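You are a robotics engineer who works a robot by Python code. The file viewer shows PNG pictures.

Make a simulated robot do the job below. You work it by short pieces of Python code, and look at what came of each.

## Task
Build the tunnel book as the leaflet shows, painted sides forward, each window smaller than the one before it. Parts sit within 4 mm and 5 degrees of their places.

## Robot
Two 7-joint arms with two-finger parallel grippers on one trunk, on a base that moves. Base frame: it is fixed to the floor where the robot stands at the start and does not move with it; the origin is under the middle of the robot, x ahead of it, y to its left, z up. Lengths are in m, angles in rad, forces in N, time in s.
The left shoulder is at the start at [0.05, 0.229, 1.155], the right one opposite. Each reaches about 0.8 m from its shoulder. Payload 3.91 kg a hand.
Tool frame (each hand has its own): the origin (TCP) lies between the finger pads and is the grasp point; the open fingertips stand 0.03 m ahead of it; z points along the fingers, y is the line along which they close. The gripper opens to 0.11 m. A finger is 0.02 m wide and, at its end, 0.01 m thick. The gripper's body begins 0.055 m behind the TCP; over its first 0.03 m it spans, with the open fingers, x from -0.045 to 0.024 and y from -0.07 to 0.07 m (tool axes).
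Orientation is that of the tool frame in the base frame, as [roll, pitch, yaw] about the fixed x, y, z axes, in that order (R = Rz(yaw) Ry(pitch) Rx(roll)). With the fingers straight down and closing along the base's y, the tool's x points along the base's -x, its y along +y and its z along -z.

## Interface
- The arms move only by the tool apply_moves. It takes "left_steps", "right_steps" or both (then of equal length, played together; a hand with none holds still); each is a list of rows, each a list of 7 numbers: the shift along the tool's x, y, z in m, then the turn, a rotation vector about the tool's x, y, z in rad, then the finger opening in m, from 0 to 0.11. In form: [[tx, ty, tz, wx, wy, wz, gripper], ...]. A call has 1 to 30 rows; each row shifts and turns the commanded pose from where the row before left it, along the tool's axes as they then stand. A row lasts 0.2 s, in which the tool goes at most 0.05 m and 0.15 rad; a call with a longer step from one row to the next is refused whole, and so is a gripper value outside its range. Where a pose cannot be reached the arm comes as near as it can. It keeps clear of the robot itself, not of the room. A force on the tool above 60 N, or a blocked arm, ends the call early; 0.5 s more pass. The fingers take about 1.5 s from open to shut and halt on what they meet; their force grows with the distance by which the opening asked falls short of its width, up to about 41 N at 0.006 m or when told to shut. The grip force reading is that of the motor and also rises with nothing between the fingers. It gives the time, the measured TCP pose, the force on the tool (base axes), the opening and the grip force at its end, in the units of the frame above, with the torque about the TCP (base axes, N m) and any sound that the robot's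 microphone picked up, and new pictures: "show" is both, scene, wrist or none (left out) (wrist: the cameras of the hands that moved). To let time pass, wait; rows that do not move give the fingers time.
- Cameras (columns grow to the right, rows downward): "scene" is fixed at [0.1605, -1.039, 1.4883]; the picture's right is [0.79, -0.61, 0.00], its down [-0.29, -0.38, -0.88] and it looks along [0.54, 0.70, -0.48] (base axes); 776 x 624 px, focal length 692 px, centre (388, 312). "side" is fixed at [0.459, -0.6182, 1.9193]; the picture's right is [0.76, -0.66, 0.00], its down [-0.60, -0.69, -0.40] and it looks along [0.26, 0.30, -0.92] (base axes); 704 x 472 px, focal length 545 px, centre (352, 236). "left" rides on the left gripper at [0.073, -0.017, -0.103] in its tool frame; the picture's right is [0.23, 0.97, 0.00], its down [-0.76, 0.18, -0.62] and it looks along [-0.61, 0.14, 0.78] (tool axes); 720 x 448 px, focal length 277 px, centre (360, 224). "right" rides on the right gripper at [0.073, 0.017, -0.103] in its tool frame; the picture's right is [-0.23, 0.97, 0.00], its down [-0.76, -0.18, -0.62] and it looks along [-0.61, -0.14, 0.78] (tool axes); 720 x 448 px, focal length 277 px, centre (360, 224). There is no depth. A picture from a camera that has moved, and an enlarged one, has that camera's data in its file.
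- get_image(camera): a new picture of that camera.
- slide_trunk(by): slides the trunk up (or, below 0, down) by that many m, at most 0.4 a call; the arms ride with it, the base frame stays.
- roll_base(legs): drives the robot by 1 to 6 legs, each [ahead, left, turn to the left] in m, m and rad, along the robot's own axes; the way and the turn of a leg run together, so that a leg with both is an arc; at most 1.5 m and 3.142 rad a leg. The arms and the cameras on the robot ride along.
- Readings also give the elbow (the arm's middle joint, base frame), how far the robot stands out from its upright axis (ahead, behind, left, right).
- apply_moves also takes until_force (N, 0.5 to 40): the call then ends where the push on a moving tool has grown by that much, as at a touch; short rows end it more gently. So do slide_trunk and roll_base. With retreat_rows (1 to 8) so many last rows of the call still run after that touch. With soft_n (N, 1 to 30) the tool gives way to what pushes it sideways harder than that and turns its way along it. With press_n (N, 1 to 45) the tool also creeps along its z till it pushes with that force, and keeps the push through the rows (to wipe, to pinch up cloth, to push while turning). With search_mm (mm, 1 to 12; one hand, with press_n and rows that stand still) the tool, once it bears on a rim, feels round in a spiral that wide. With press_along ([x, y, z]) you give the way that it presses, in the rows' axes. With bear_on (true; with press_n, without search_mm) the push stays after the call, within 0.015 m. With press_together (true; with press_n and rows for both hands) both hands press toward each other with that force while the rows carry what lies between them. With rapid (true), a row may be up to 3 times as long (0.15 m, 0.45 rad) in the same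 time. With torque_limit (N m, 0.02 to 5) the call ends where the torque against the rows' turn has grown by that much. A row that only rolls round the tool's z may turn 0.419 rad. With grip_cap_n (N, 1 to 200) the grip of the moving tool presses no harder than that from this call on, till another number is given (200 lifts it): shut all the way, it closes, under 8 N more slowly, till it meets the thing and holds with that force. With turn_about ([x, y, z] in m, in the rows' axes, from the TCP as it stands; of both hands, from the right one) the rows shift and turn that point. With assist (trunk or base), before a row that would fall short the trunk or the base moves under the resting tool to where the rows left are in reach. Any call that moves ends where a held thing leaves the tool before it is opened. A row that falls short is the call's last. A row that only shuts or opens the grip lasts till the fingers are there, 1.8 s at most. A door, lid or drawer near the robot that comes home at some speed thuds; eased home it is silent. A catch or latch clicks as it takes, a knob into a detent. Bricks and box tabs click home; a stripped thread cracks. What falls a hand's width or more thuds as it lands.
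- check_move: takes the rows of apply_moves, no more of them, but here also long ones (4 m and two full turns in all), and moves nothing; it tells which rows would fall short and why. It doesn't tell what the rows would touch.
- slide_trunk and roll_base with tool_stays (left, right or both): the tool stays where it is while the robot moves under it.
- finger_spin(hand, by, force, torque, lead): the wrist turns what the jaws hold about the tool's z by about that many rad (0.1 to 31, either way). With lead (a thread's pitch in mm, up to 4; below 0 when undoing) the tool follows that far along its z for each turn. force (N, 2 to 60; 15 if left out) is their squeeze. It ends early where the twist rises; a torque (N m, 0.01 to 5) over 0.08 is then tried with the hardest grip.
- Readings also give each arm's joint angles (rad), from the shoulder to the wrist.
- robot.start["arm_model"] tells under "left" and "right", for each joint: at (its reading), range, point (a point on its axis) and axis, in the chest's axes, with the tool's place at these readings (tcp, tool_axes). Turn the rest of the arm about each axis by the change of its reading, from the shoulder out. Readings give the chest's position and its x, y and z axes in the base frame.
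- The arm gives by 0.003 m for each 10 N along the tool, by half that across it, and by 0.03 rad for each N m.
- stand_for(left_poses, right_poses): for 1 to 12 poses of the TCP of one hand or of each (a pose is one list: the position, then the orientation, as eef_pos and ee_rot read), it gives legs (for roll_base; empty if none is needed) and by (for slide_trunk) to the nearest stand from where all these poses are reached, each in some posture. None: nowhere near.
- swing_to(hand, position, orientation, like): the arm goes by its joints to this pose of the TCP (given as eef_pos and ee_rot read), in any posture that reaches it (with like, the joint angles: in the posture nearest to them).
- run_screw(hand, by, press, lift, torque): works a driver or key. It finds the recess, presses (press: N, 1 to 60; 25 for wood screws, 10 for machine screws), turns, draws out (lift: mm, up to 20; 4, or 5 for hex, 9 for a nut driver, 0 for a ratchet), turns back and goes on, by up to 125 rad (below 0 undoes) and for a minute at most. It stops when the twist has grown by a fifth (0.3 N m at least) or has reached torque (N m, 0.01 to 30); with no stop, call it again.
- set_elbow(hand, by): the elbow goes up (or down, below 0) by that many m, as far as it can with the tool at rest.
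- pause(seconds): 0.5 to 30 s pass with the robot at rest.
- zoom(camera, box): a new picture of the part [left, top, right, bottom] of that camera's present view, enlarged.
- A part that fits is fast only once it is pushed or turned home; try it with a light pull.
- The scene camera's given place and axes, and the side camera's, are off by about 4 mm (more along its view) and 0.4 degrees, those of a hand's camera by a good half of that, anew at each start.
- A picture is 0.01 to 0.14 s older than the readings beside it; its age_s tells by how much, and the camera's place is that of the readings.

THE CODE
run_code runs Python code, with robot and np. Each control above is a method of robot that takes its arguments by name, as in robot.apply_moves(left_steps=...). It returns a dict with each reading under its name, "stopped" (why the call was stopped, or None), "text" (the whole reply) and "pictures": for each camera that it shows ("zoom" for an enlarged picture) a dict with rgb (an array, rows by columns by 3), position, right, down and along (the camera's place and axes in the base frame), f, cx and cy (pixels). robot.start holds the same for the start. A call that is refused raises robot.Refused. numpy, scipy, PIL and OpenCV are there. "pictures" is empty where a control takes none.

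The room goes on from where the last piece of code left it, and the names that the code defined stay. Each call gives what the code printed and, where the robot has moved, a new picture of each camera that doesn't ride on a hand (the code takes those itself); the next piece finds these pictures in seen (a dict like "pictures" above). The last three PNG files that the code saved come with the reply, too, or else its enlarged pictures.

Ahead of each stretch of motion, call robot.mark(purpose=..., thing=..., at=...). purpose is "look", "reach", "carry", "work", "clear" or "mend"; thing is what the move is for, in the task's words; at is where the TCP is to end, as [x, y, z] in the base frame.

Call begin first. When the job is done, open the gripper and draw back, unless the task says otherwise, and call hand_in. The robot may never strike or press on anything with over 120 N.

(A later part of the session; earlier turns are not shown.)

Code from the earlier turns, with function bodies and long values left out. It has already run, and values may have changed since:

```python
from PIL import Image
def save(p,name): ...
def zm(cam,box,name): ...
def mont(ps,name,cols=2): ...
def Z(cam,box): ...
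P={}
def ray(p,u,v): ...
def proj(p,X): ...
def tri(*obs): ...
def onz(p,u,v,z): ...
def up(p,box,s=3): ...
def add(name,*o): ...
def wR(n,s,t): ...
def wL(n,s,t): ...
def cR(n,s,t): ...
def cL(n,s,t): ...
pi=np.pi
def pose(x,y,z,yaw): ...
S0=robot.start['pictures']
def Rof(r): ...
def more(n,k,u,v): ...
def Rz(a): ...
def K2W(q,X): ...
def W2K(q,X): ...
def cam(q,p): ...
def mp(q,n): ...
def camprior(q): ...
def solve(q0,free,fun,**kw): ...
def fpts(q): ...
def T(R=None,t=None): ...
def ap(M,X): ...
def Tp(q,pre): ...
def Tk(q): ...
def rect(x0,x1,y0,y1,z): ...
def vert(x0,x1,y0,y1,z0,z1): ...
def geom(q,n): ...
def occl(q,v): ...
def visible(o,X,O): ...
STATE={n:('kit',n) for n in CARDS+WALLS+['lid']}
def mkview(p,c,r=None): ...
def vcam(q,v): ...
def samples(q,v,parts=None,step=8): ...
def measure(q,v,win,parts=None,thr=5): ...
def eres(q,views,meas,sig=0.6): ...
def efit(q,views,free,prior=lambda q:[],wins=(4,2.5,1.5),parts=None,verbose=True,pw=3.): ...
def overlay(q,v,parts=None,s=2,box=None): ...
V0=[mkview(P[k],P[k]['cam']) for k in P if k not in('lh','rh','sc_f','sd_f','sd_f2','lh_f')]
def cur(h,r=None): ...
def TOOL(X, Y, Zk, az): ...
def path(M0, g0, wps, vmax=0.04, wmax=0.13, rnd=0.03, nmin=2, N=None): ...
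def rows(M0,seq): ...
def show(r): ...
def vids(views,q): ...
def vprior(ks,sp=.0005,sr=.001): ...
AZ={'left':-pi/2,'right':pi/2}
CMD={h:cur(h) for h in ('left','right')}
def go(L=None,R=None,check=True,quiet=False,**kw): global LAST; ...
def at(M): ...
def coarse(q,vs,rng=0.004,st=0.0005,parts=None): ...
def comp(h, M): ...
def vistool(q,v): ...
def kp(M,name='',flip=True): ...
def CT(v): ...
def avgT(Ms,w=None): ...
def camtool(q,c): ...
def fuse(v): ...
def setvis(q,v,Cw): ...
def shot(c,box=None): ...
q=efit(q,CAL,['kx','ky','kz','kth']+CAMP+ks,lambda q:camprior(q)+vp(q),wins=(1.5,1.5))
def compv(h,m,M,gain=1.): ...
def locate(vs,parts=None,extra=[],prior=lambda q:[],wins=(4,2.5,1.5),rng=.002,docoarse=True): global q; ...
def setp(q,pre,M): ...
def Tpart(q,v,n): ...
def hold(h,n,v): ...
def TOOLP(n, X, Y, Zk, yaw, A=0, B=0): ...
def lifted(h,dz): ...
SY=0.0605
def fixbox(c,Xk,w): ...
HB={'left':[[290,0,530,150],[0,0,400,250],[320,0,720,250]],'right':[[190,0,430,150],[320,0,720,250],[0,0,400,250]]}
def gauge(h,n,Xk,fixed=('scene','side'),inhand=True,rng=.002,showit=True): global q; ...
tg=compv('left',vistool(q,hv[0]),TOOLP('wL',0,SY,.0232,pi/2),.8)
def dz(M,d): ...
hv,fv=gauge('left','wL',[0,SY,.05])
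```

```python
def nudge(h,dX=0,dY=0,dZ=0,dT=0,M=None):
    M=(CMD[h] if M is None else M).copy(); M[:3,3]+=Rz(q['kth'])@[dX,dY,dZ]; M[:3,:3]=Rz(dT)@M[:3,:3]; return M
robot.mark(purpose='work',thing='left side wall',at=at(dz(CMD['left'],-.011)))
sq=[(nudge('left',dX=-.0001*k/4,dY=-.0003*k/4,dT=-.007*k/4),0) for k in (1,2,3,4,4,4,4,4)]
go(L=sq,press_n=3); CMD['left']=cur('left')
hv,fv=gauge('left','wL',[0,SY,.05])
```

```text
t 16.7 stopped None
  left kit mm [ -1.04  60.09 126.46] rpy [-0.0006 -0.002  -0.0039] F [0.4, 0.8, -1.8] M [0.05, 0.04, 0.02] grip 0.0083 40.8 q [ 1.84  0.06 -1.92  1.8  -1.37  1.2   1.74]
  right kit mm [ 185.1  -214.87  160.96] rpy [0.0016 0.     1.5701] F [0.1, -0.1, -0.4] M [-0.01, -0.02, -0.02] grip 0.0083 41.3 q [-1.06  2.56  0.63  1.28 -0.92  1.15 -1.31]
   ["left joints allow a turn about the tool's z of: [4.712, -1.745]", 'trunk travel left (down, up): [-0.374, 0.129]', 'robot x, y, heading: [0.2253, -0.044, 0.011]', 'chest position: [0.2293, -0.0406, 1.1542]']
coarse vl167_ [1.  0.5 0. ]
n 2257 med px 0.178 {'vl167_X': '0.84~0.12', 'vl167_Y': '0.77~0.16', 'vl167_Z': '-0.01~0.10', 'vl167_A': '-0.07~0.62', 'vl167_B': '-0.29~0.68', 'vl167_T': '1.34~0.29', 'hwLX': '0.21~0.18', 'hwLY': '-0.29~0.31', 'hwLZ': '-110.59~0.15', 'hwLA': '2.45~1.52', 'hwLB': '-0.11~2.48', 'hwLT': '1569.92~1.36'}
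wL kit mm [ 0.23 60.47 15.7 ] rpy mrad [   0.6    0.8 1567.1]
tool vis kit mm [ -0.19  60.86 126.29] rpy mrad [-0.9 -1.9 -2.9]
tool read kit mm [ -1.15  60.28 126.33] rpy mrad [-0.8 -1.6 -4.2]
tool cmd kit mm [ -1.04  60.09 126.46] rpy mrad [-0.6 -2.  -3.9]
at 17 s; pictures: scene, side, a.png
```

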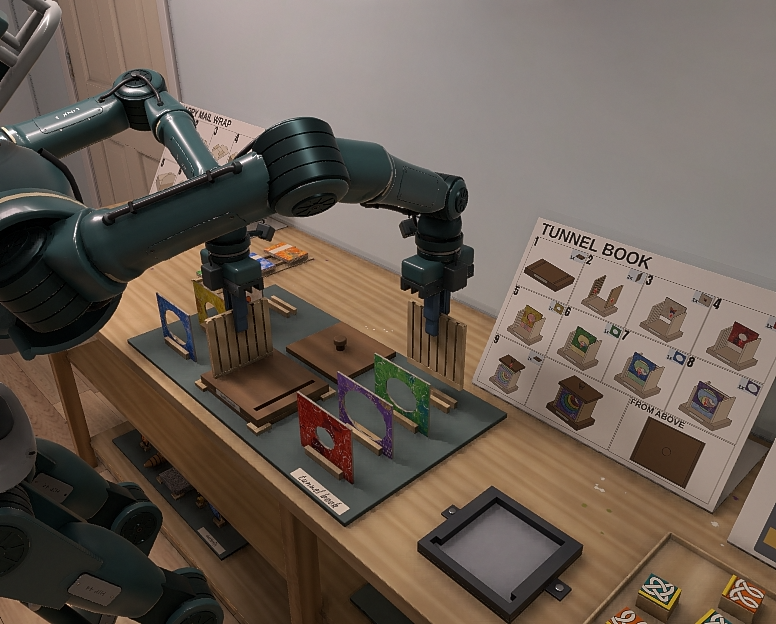

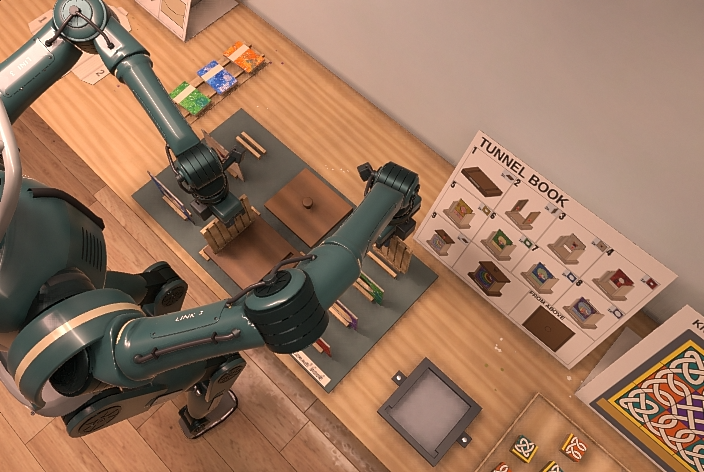

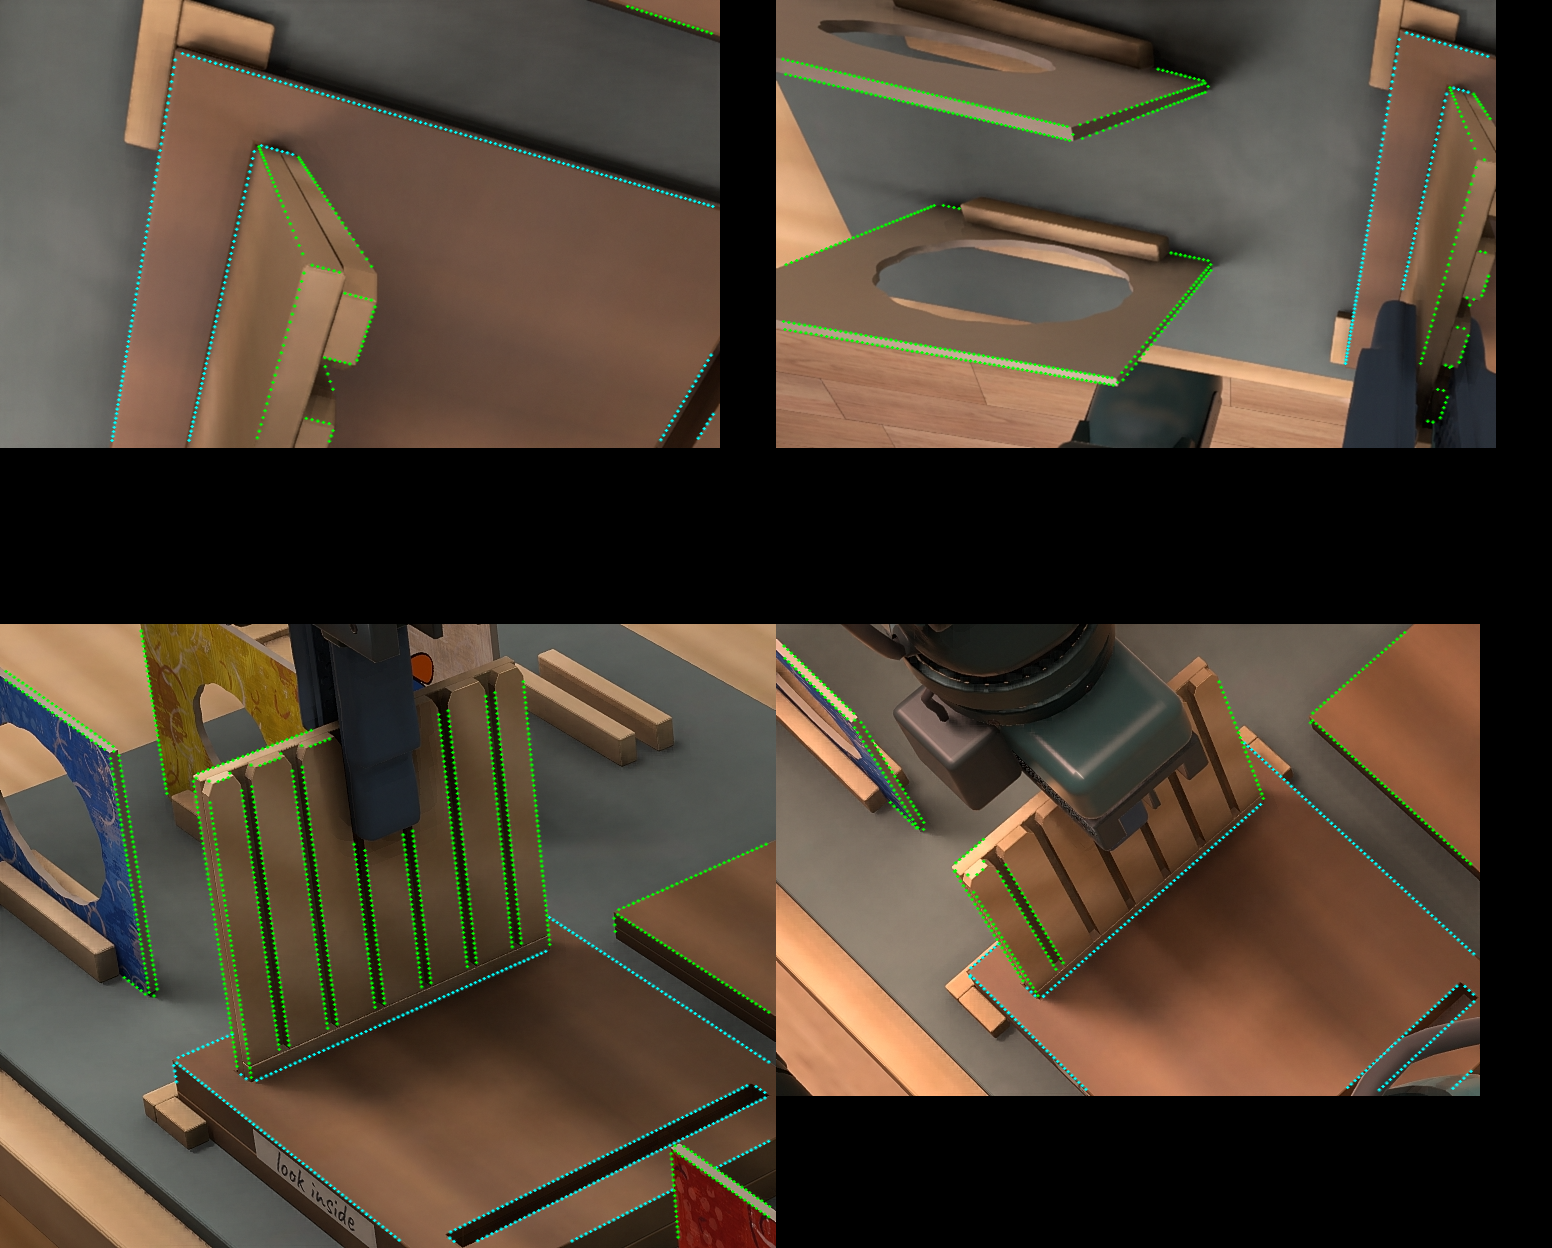

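```python
sq=[(nudge('left',dX=-.0002,dT=.001),0)]*6
go(L=sq,press_n=12); CMD['left']=cur('left')
hv,fv=gauge('left','wL',[0,SY,.05])
```

```text
t 18.0 stopped None
  left kit mm [ -0.64  60.05 121.06] rpy [ 0.0016 -0.002  -0.0039] F [-0.7, 1.5, 10.2] M [0.17, 0.09, 0.0] grip 0.0083 41.1 q [ 1.83  0.05 -1.93  1.79 -1.38  1.19  1.74]
  right kit mm [ 184.61 -214.73  160.96] rpy [0.0016 0.     1.5701] F [-0.3, 0.7, 0.3] M [0.0, -0.05, -0.02] grip 0.0083 40.6 q [-1.06  2.56  0.63  1.28 -0.92  1.15 -1.31]
   ["left joints allow a turn about the tool's z of: [4.712, -1.745]", 'trunk travel left (down, up): [-0.374, 0.129]', 'robot x, y, heading: [0.2253, -0.044, 0.011]', 'chest position: [0.227, -0.0397, 1.1544]']
coarse vl180_ [ 0.5  0.5 -1. ]
n 2161 med px 0.177 {'vl180_X': '0.50~0.12', 'vl180_Y': '0.56~0.15', 'vl180_Z': '-1.05~0.10', 'vl180_A': '-1.03~0.62', 'vl180_B': '-0.29~0.69', 'vl180_T': '0.98~0.30', 'hwLX': '0.14~0.19', 'hwLY': '-0.35~0.32', 'hwLZ': '-110.66~0.15', 'hwLA': '2.61~1.53', 'hwLB': '0.11~2.51', 'hwLT': '1570.24~1.37'}
wL kit mm [ 0.2  60.34  9.88] rpy mrad [   0.6   -0.9 1567.4]
tool vis kit mm [ -0.15  60.58 120.54] rpy mrad [ 1.  -2.  -2.8]
tool read kit mm [ -0.74  60.25 121.58] rpy mrad [ 2.1 -1.8 -3.8]
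tool cmd kit mm [ -0.64  60.05 121.06] rpy mrad [ 1.6 -2.  -3.9]
at 18 s; pictures: scene, side, a.png
```

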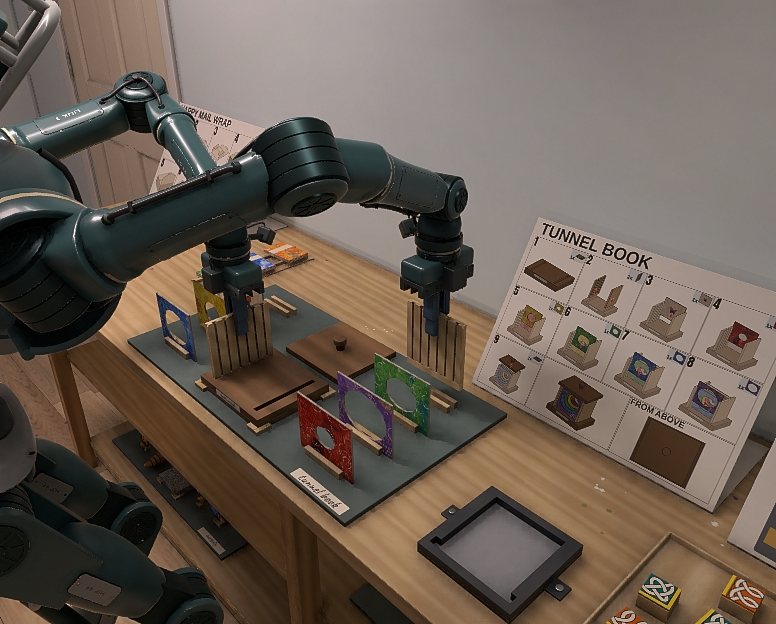

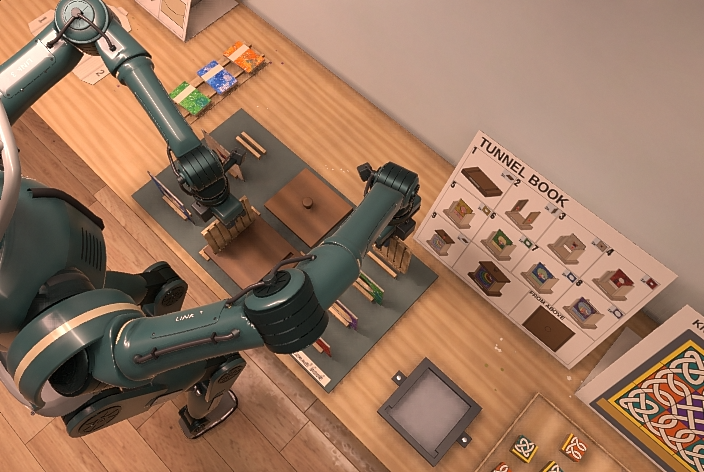

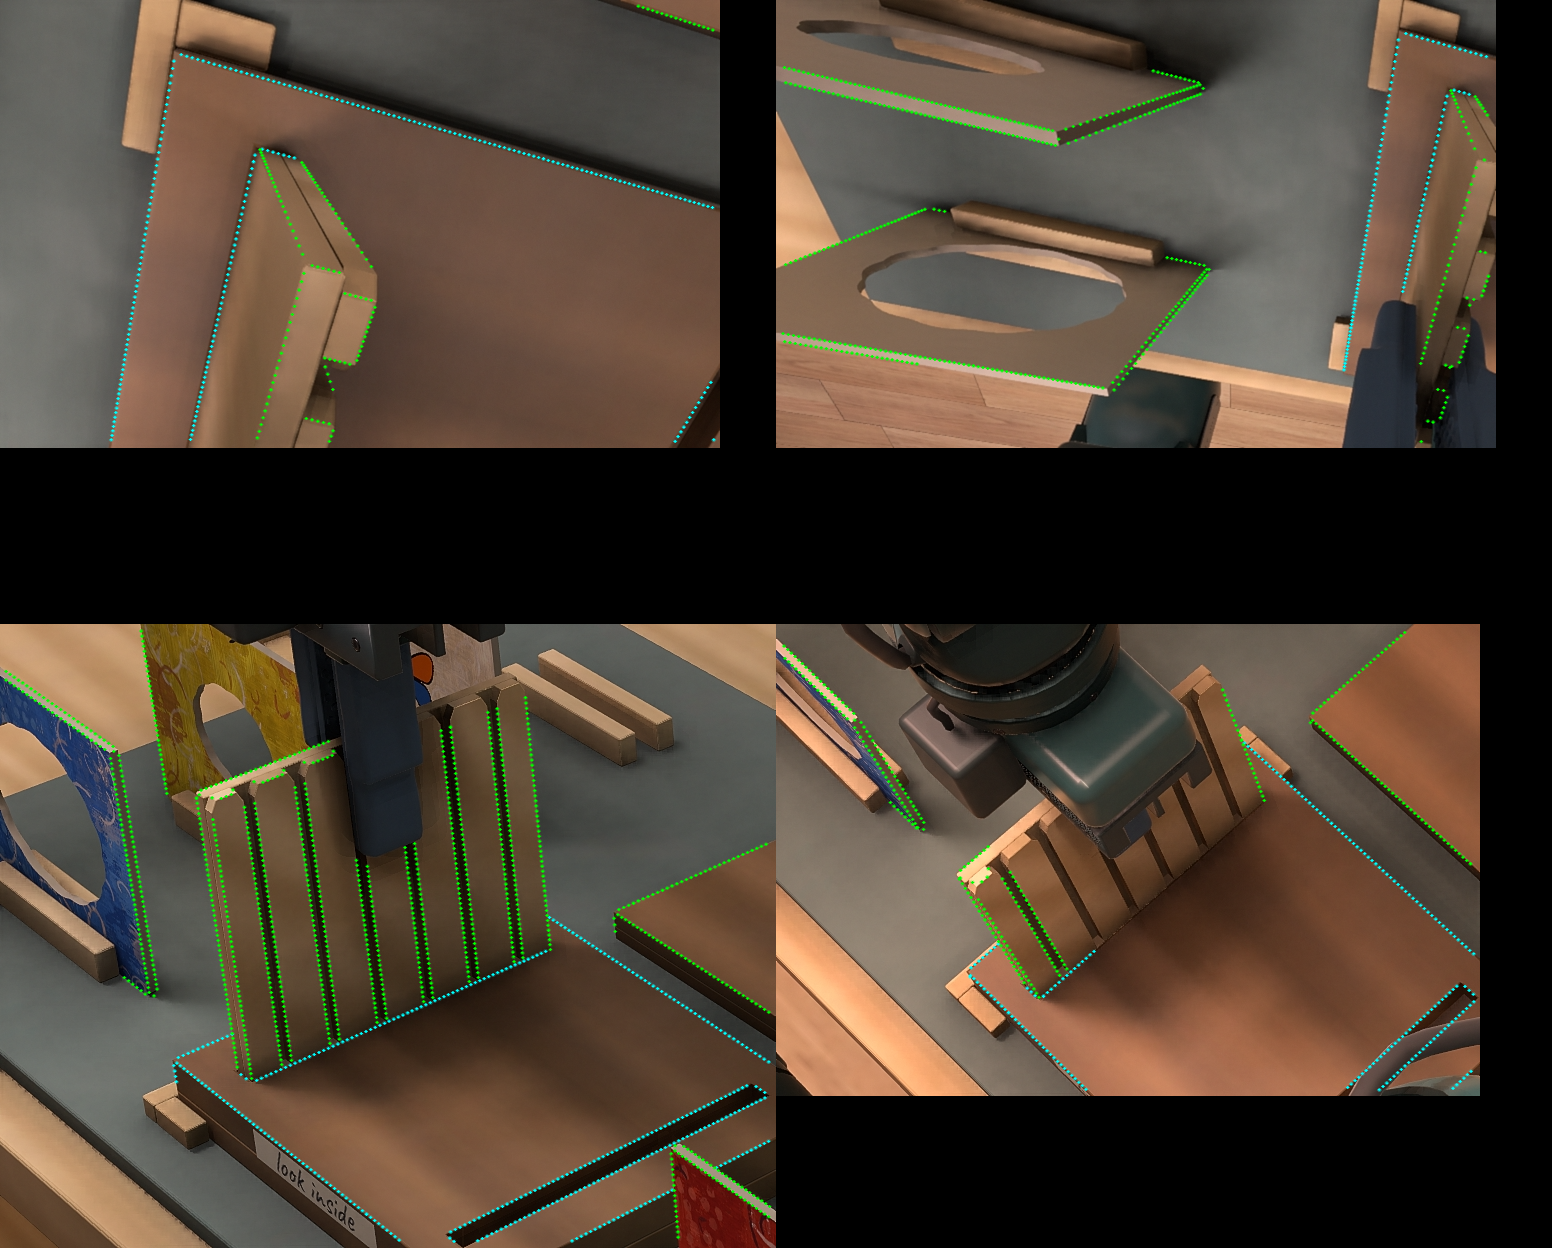

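```python
v=dict(P['lh_f']); Ct=camtool(q,'left'); v.update(position=Ct[:3,3],right=Ct[:3,0],down=Ct[:3,1],along=Ct[:3,2])
o,d=ray(v,177,42); tip=o+d*(.0548-o[1])/d[1]; print(tip); o,d=ray(v,130,125); print(o+d*(.0548-o[1])/d[1])
for u_,v_ in [(208,47),(228,66),(272,136),(315,160),(410,300)]:
    o,d=ray(v,u_,v_); print(o+d*(tip[0]-o[0])/d[0])
def place(n,v):
    setp(q,n+'_in',np.linalg.inv(Tk(q))@Tpart(q,v,n)); STATE[n]=('kit',n+'_in')
place('wL',hv[0])
ZC=q['ch']+0.0095
robot.mark(purpose='clear',thing='left side wall',at=at(dz(CMD['left'],.06)))
go(L=[(CMD['left'],.03)],quiet=True)
Lp=path(CMD['left'],.03,[(dz(CMD['left'],.065),.03),(TOOL(.10,.205,.175,AZ['left']),.024),(TOOL(.11,.215,ZC+.04,AZ['left']),.024)],vmax=.035,wmax=.14,rnd=.02,N=19)
Rp=path(CMD['right'],0,[(TOOLP('wR',.178,-.10,.068,-.55),0),(TOOLP('wR',.01,-SY,.06,-pi/2),0),(TOOLP('wR',0,-SY,.026,-pi/2),0)],vmax=.03,wmax=.13,rnd=.025,N=17)
Rp=[(CMD['right'],0)]*2+Rp
for (A,_),(B,_) in zip(Lp,Rp): print(np.round(W2K(q,A[:3,3])*1000),np.round(W2K(q,B[:3,3])*1000))
print(np.abs(np.array(rows(CMD['left'],Lp))).max(0))
robot.mark(purpose='carry',thing='right side wall',at=at(Rp[-1][0]))
if go(Lp,Rp): hv,fv=gauge('right','wR',[0,-SY,.05])
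```

```text
[0.0106 0.0548 0.0271]
[-0.0083  0.0548  0.0276]
[0.0106 0.0608 0.0276]
[0.0106 0.0627 0.0223]
[0.0106 0.0629 0.003 ]
[ 0.0106  0.0682 -0.0012]
[ 0.0106  0.0687 -0.0287]
[ -1.  60. 131.] [ 187. -215.  161.]
[ -1.  60. 153.] [ 187. -215.  161.]
[  0.  61. 178.] [ 186. -206.  162.]
[  6.  69. 185.] [ 185. -188.  165.]
[ 13.  80. 185.] [ 183. -164.  170.]
[ 20.  90. 184.] [ 181. -140.  174.]
[ 28. 101. 183.] [ 179. -117.  178.]
[ 35. 111. 182.] [ 170. -101.  180.]
[ 42. 122. 181.] [153. -94. 180.]
[ 50. 133. 181.] [135. -90. 179.]
[ 57. 143. 180.] [116. -85. 178.]
[ 64. 154. 179.] [ 97. -81. 177.]
[ 72. 164. 178.] [ 78. -77. 176.]
[ 79. 175. 177.] [ 59. -72. 175.]
[ 86. 186. 176.] [ 40. -68. 174.]
[ 94. 196. 176.] [ 22. -64. 173.]
[102. 206. 168.] [  8. -61. 161.]
[108. 213. 153.] [  2. -61. 146.]
[110. 215. 146.] [  0. -61. 139.]
[0.0093 0.0129 0.0251 0.0002 0.     0.1144 0.03  ]
t 23.5 stopped None
  left kit mm [110.28 215.03 140.46] rpy [ 0.0016 -0.004  -1.5709] F [0.2, -0.5, 0.2] M [0.03, -0.02, -0.02] grip 0.0233 0.1 q [ 1.76  0.56 -1.86  1.8  -1.45  1.35 -0.28]
  right kit mm [ -2.58 -60.8  138.06] rpy [ 0.0036 -0.01    0.0091] F [0.0, -0.3, -0.2] M [0.0, 0.0, 0.0] grip 0.0083 40.7 q [-0.96  2.44  0.8   2.21 -1.38  1.03  1.18]
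   ["left joints allow a turn about the tool's z of: [2.618, -3.316]", "right joints allow a turn about the tool's z of: [1.745, -4.189]", 'trunk travel left (down, up): [-0.374, 0.129]', 'robot x, y, heading: [0.2253, -0.044, 0.011]', 'chest position: [0.2274, -0.0395, 1.1554]']
coarse vr235_ [ 1.  -0.5  0. ]
n 2482 med px 0.271 {'vr235_X': '1.13~0.12', 'vr235_Y': '-0.16~0.18', 'vr235_Z': '0.22~0.09', 'vr235_A': '-2.15~0.69', 'vr235_B': '1.56~0.68', 'vr235_T': '-0.81~0.25', 'hwRX': '-0.10~0.13', 'hwRY': '0.15~0.07', 'hwRZ': '-112.22~0.14', 'hwRA': '-0.01~1.27', 'hwRB': '-1.83~0.69', 'hwRT': '-1572.99~1.40'}
wR kit mm [ -1.43 -61.14  25.72] rpy mrad [    7.5    -0.5 -1564.9]
tool vis kit mm [ -2.17 -61.45 137.94] rpy mrad [ 1.3 -7.5  8.1]
tool read kit mm [ -3.11 -61.03 137.63] rpy mrad [ 3.3 -9.3  8.9]
tool cmd kit mm [  0.16 -60.87 138.97] rpy mrad [ 0.4 -0.1  0.6]
at 24 s; pictures: scene, side, a.png
```

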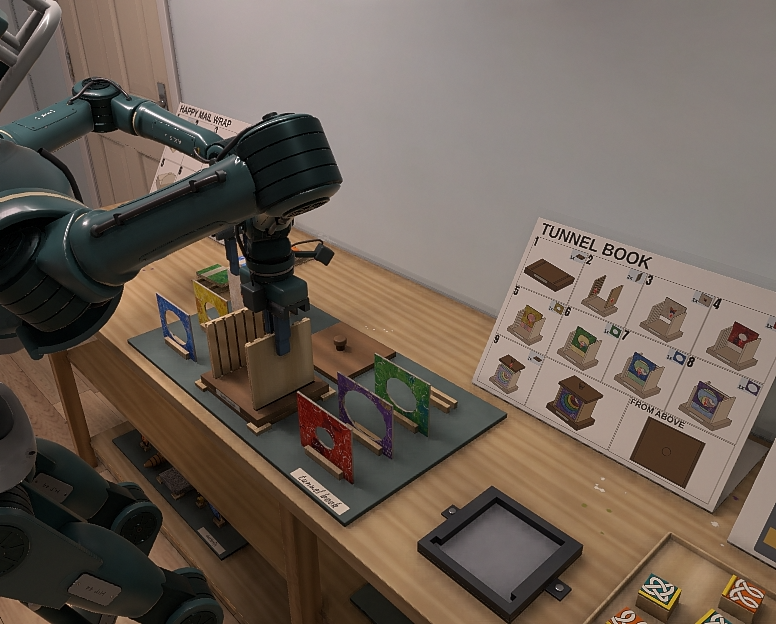

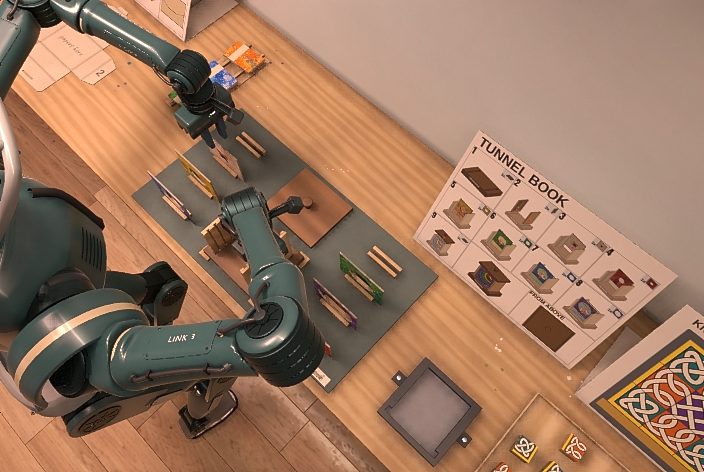

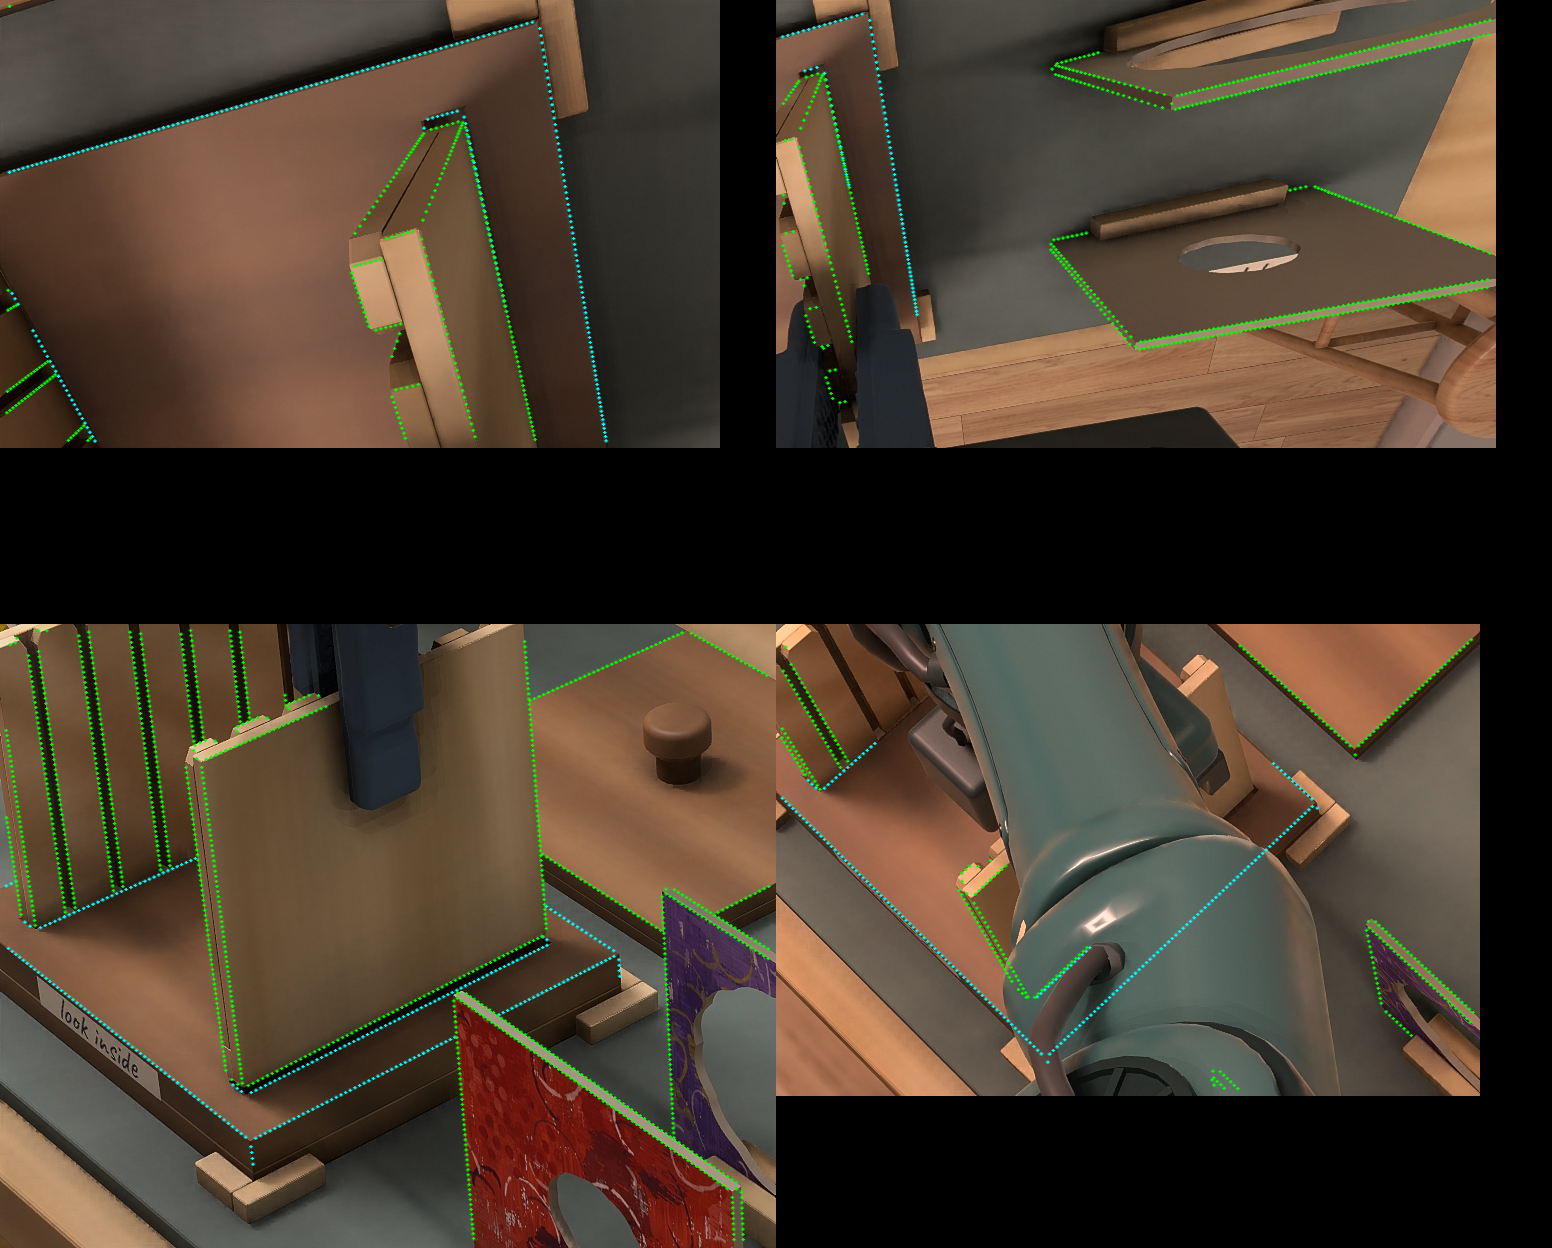

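```python
def refit(views,names,hn=None,wins=(3,2,1.5)):
    global q
    ks=vids(views,q); vp=vprior(ks,.001,.002); hk=[STATE[n][1]+s for n in names for s in 'XYZABT']; q0=dict(q)
    hp=lambda q:[(q[k]-q0[k])/(.001 if k[-1] in 'XYZ' else .01) for k in hk]
    q=efit(q,views,ks+hk,lambda q:vp(q)+hp(q),wins=wins,verbose=False)
    for n in names: kp(Tpart(q,views[0],n),n,flip=False)
refit(hv+fv[:1],['wL','wR'])
CMD['left']=dz(CMD['left'],-.0058)
tg=compv('right',vistool(q,hv[0]),TOOLP('wR',0,-SY,.0228,-pi/2),.7)
go(R=path(CMD['right'],0,[(tg,0)],N=2))
hv,fv=gauge('right','wR',[0,-SY,.05],fixed=('scene',))
```

```text
wL kit mm [-0.14 59.92 10.1 ] rpy mrad [   0.8    1.2 1569.9]
wR kit mm [ -1.62 -61.38  25.98] rpy mrad [    7.5     1.  -1565.1]
t 24.3 stopped None
  left kit mm [110.21 215.34 140.46] rpy [ 0.0016 -0.004  -1.5689] F [-0.4, 0.0, 0.5] M [0.0, -0.01, 0.03] grip 0.0233 0.1 q [ 1.76  0.56 -1.86  1.8  -1.45  1.35 -0.28]
  right kit mm [  0.53 -60.89 135.06] rpy [-0.0026 -0.001  -0.0009] F [0.2, -1.0, 0.1] M [-0.03, -0.02, 0.0] grip 0.0083 40.8 q [-0.97  2.46  0.8   2.19 -1.38  1.03  1.19]
   ["right joints allow a turn about the tool's z of: [1.745, -4.189]", 'trunk travel left (down, up): [-0.374, 0.129]', 'robot x, y, heading: [0.2253, -0.044, 0.011]', 'chest position: [0.2274, -0.0395, 1.1554]']
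coarse vr243_ [ 0.5 -0.5  1. ]
n 2189 med px 0.179 {'vr243_X': '0.44~0.12', 'vr243_Y': '-0.48~0.18', 'vr243_Z': '0.63~0.09', 'vr243_A': '0.77~0.74', 'vr243_B': '0.64~0.69', 'vr243_T': '1.11~0.28', 'hwRX': '-0.19~0.14', 'hwRY': '0.15~0.08', 'hwRZ': '-112.09~0.14', 'hwRA': '1.14~1.35', 'hwRB': '-2.05~0.69', 'hwRT': '-1573.84~1.51'}
wR kit mm [  0.38 -60.64  23.  ] rpy mrad [    2.1    -4.6 -1573.6]
tool vis kit mm [  0.46 -60.51 135.09] rpy mrad [-2.6 -1.   0.3]
tool read kit mm [  0.15 -59.99 134.4 ] rpy mrad [-3.4 -1.5 -0.8]
tool cmd kit mm [  2.61 -59.88 135.8 ] rpy mrad [-0.3  5.1 -3.4]
at 24 s; pictures: scene, side, a.png
```

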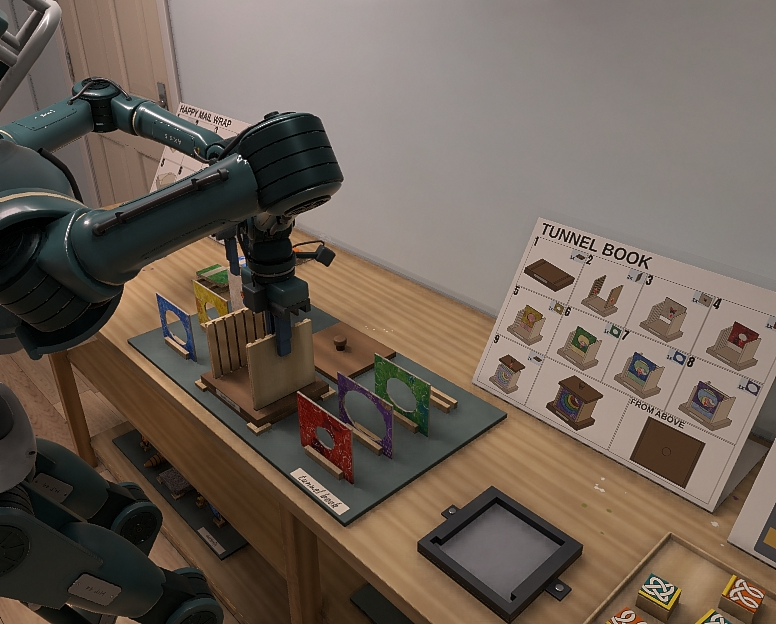

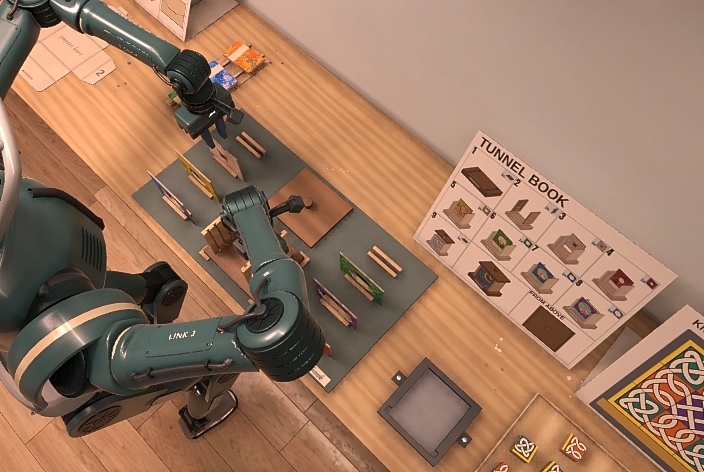

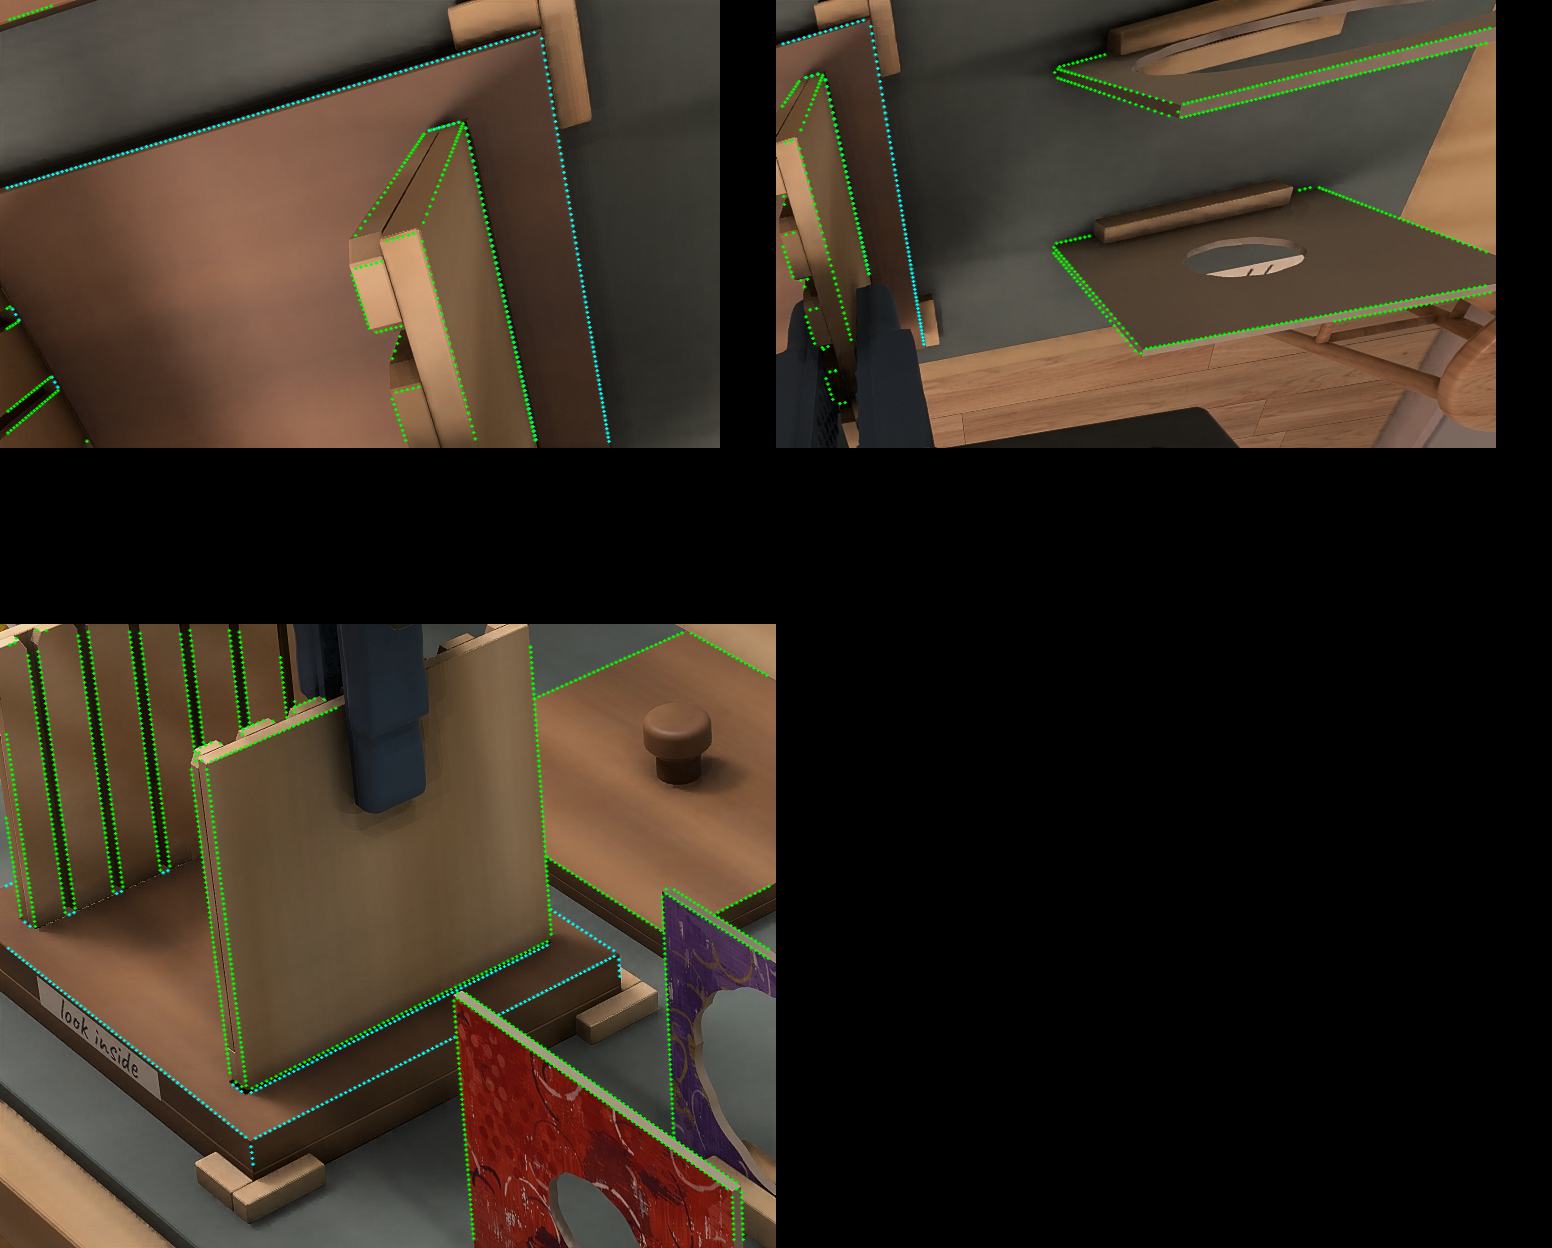

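```python
def press(h,sq,n,**kw):
    # after a pressing call the commanded height is unknown; keep it as the measured change
    z0=cur(h)[2,3]; C=sq[-1][0].copy()
    ok=go(**{('L' if h=='left' else 'R'):sq},press_n=n,**kw)
    C[2,3]+=cur(h)[2,3]-z0; CMD[h]=C
robot.mark(purpose='work',thing='right side wall',at=at(dz(CMD['right'],-.013)))
sq=[(nudge('right',dX=-.0003*k/4,dY=.0001*k/4,dT=.0005*k/4),0) for k in (1,2,3,4,4,4,4)]
press('right',sq,3)
hv,fv=gauge('right','wR',[0,-SY,.05],fixed=('scene',))
```

```text
t 25.9 stopped None
  left kit mm [109.91 215.37 140.46] rpy [ 0.0016 -0.004  -1.5689] F [0.2, -0.5, -0.5] M [-0.02, 0.04, -0.01] grip 0.0233 0.0 q [ 1.76  0.56 -1.86  1.8  -1.45  1.35 -0.28]
  right kit mm [  0.36 -60.57 132.06] rpy [-0.0046 -0.001  -0.0009] F [-0.2, -1.4, 1.7] M [-0.04, -0.01, 0.02] grip 0.0083 40.8 q [-0.97  2.46  0.79  2.19 -1.38  1.03  1.19]
   ["right joints allow a turn about the tool's z of: [1.745, -4.189]", 'trunk travel left (down, up): [-0.374, 0.129]', 'robot x, y, heading: [0.2253, -0.044, 0.011]', 'chest position: [0.2272, -0.0395, 1.1554]']
coarse vr259_ [ 0.5 -0.5  1. ]
n 2046 med px 0.176 {'vr259_X': '0.84~0.12', 'vr259_Y': '-0.52~0.19', 'vr259_Z': '0.80~0.08', 'vr259_A': '0.52~0.76', 'vr259_B': '1.44~0.69', 'vr259_T': '1.72~0.29', 'hwRX': '0.03~0.17', 'hwRY': '0.43~0.23', 'hwRZ': '-112.28~0.18', 'hwRA': '1.83~1.57', 'hwRB': '-0.37~2.11', 'hwRT': '-1575.10~1.77'}
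wR kit mm [  0.01 -60.41  20.8 ] rpy mrad [    3.     -4.9 -1574.3]
tool vis kit mm [ -0.15 -60.32 133.08] rpy mrad [-4.6 -1.2  0.8]
tool read kit mm [ -0.76 -59.67 132.16] rpy mrad [-5.2 -2.5 -0.9]
tool cmd kit mm [  2.31 -59.78 132.8 ] rpy mrad [-0.3  5.1 -2.9]
at 26 s; pictures: scene, side, a.png
```

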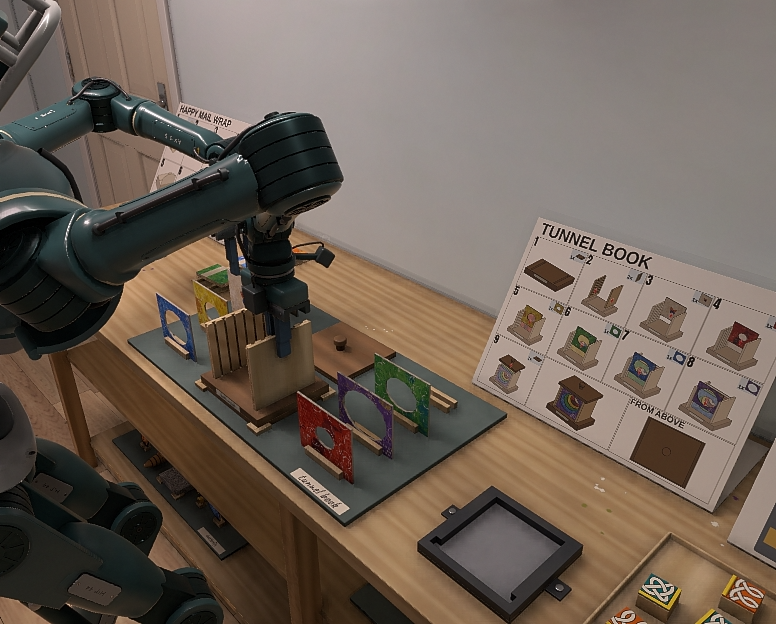

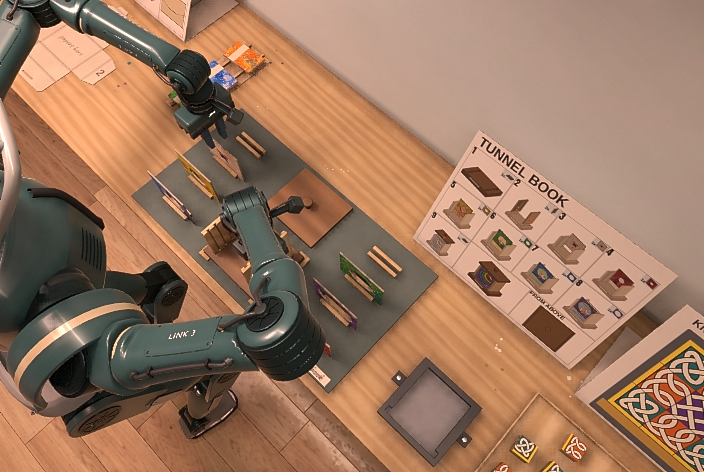

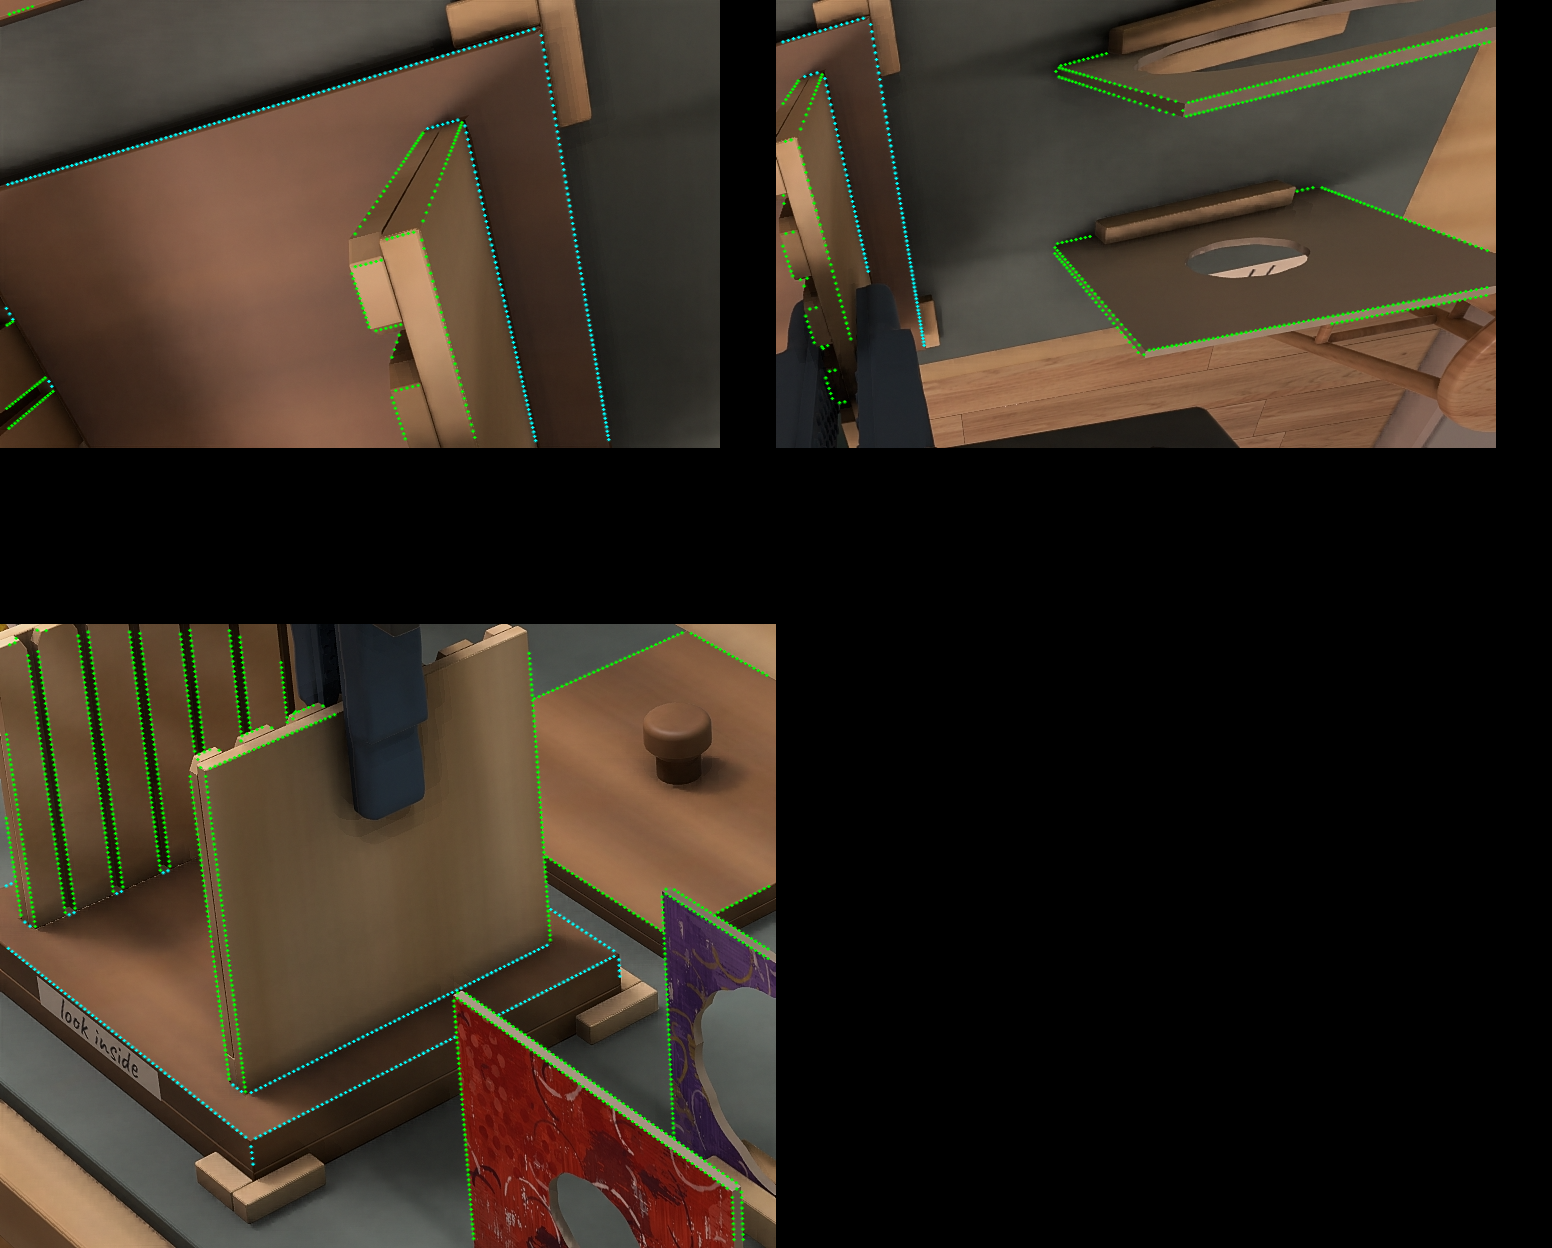

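```python
g1=shot('right',[290,25,410,100]); g2=shot('right',[310,90,430,165]); g3=shot('scene',fixbox('scene',[0,-SY,.025],129))
mont([g1,g2],'a.png'); Image.fromarray(up(g3,(180,200,600,420),3)).save('b.png')
r=robot.pause(seconds=0.5) if False else None
```

```text
at 26 s; pictures: a.png, b.png
```

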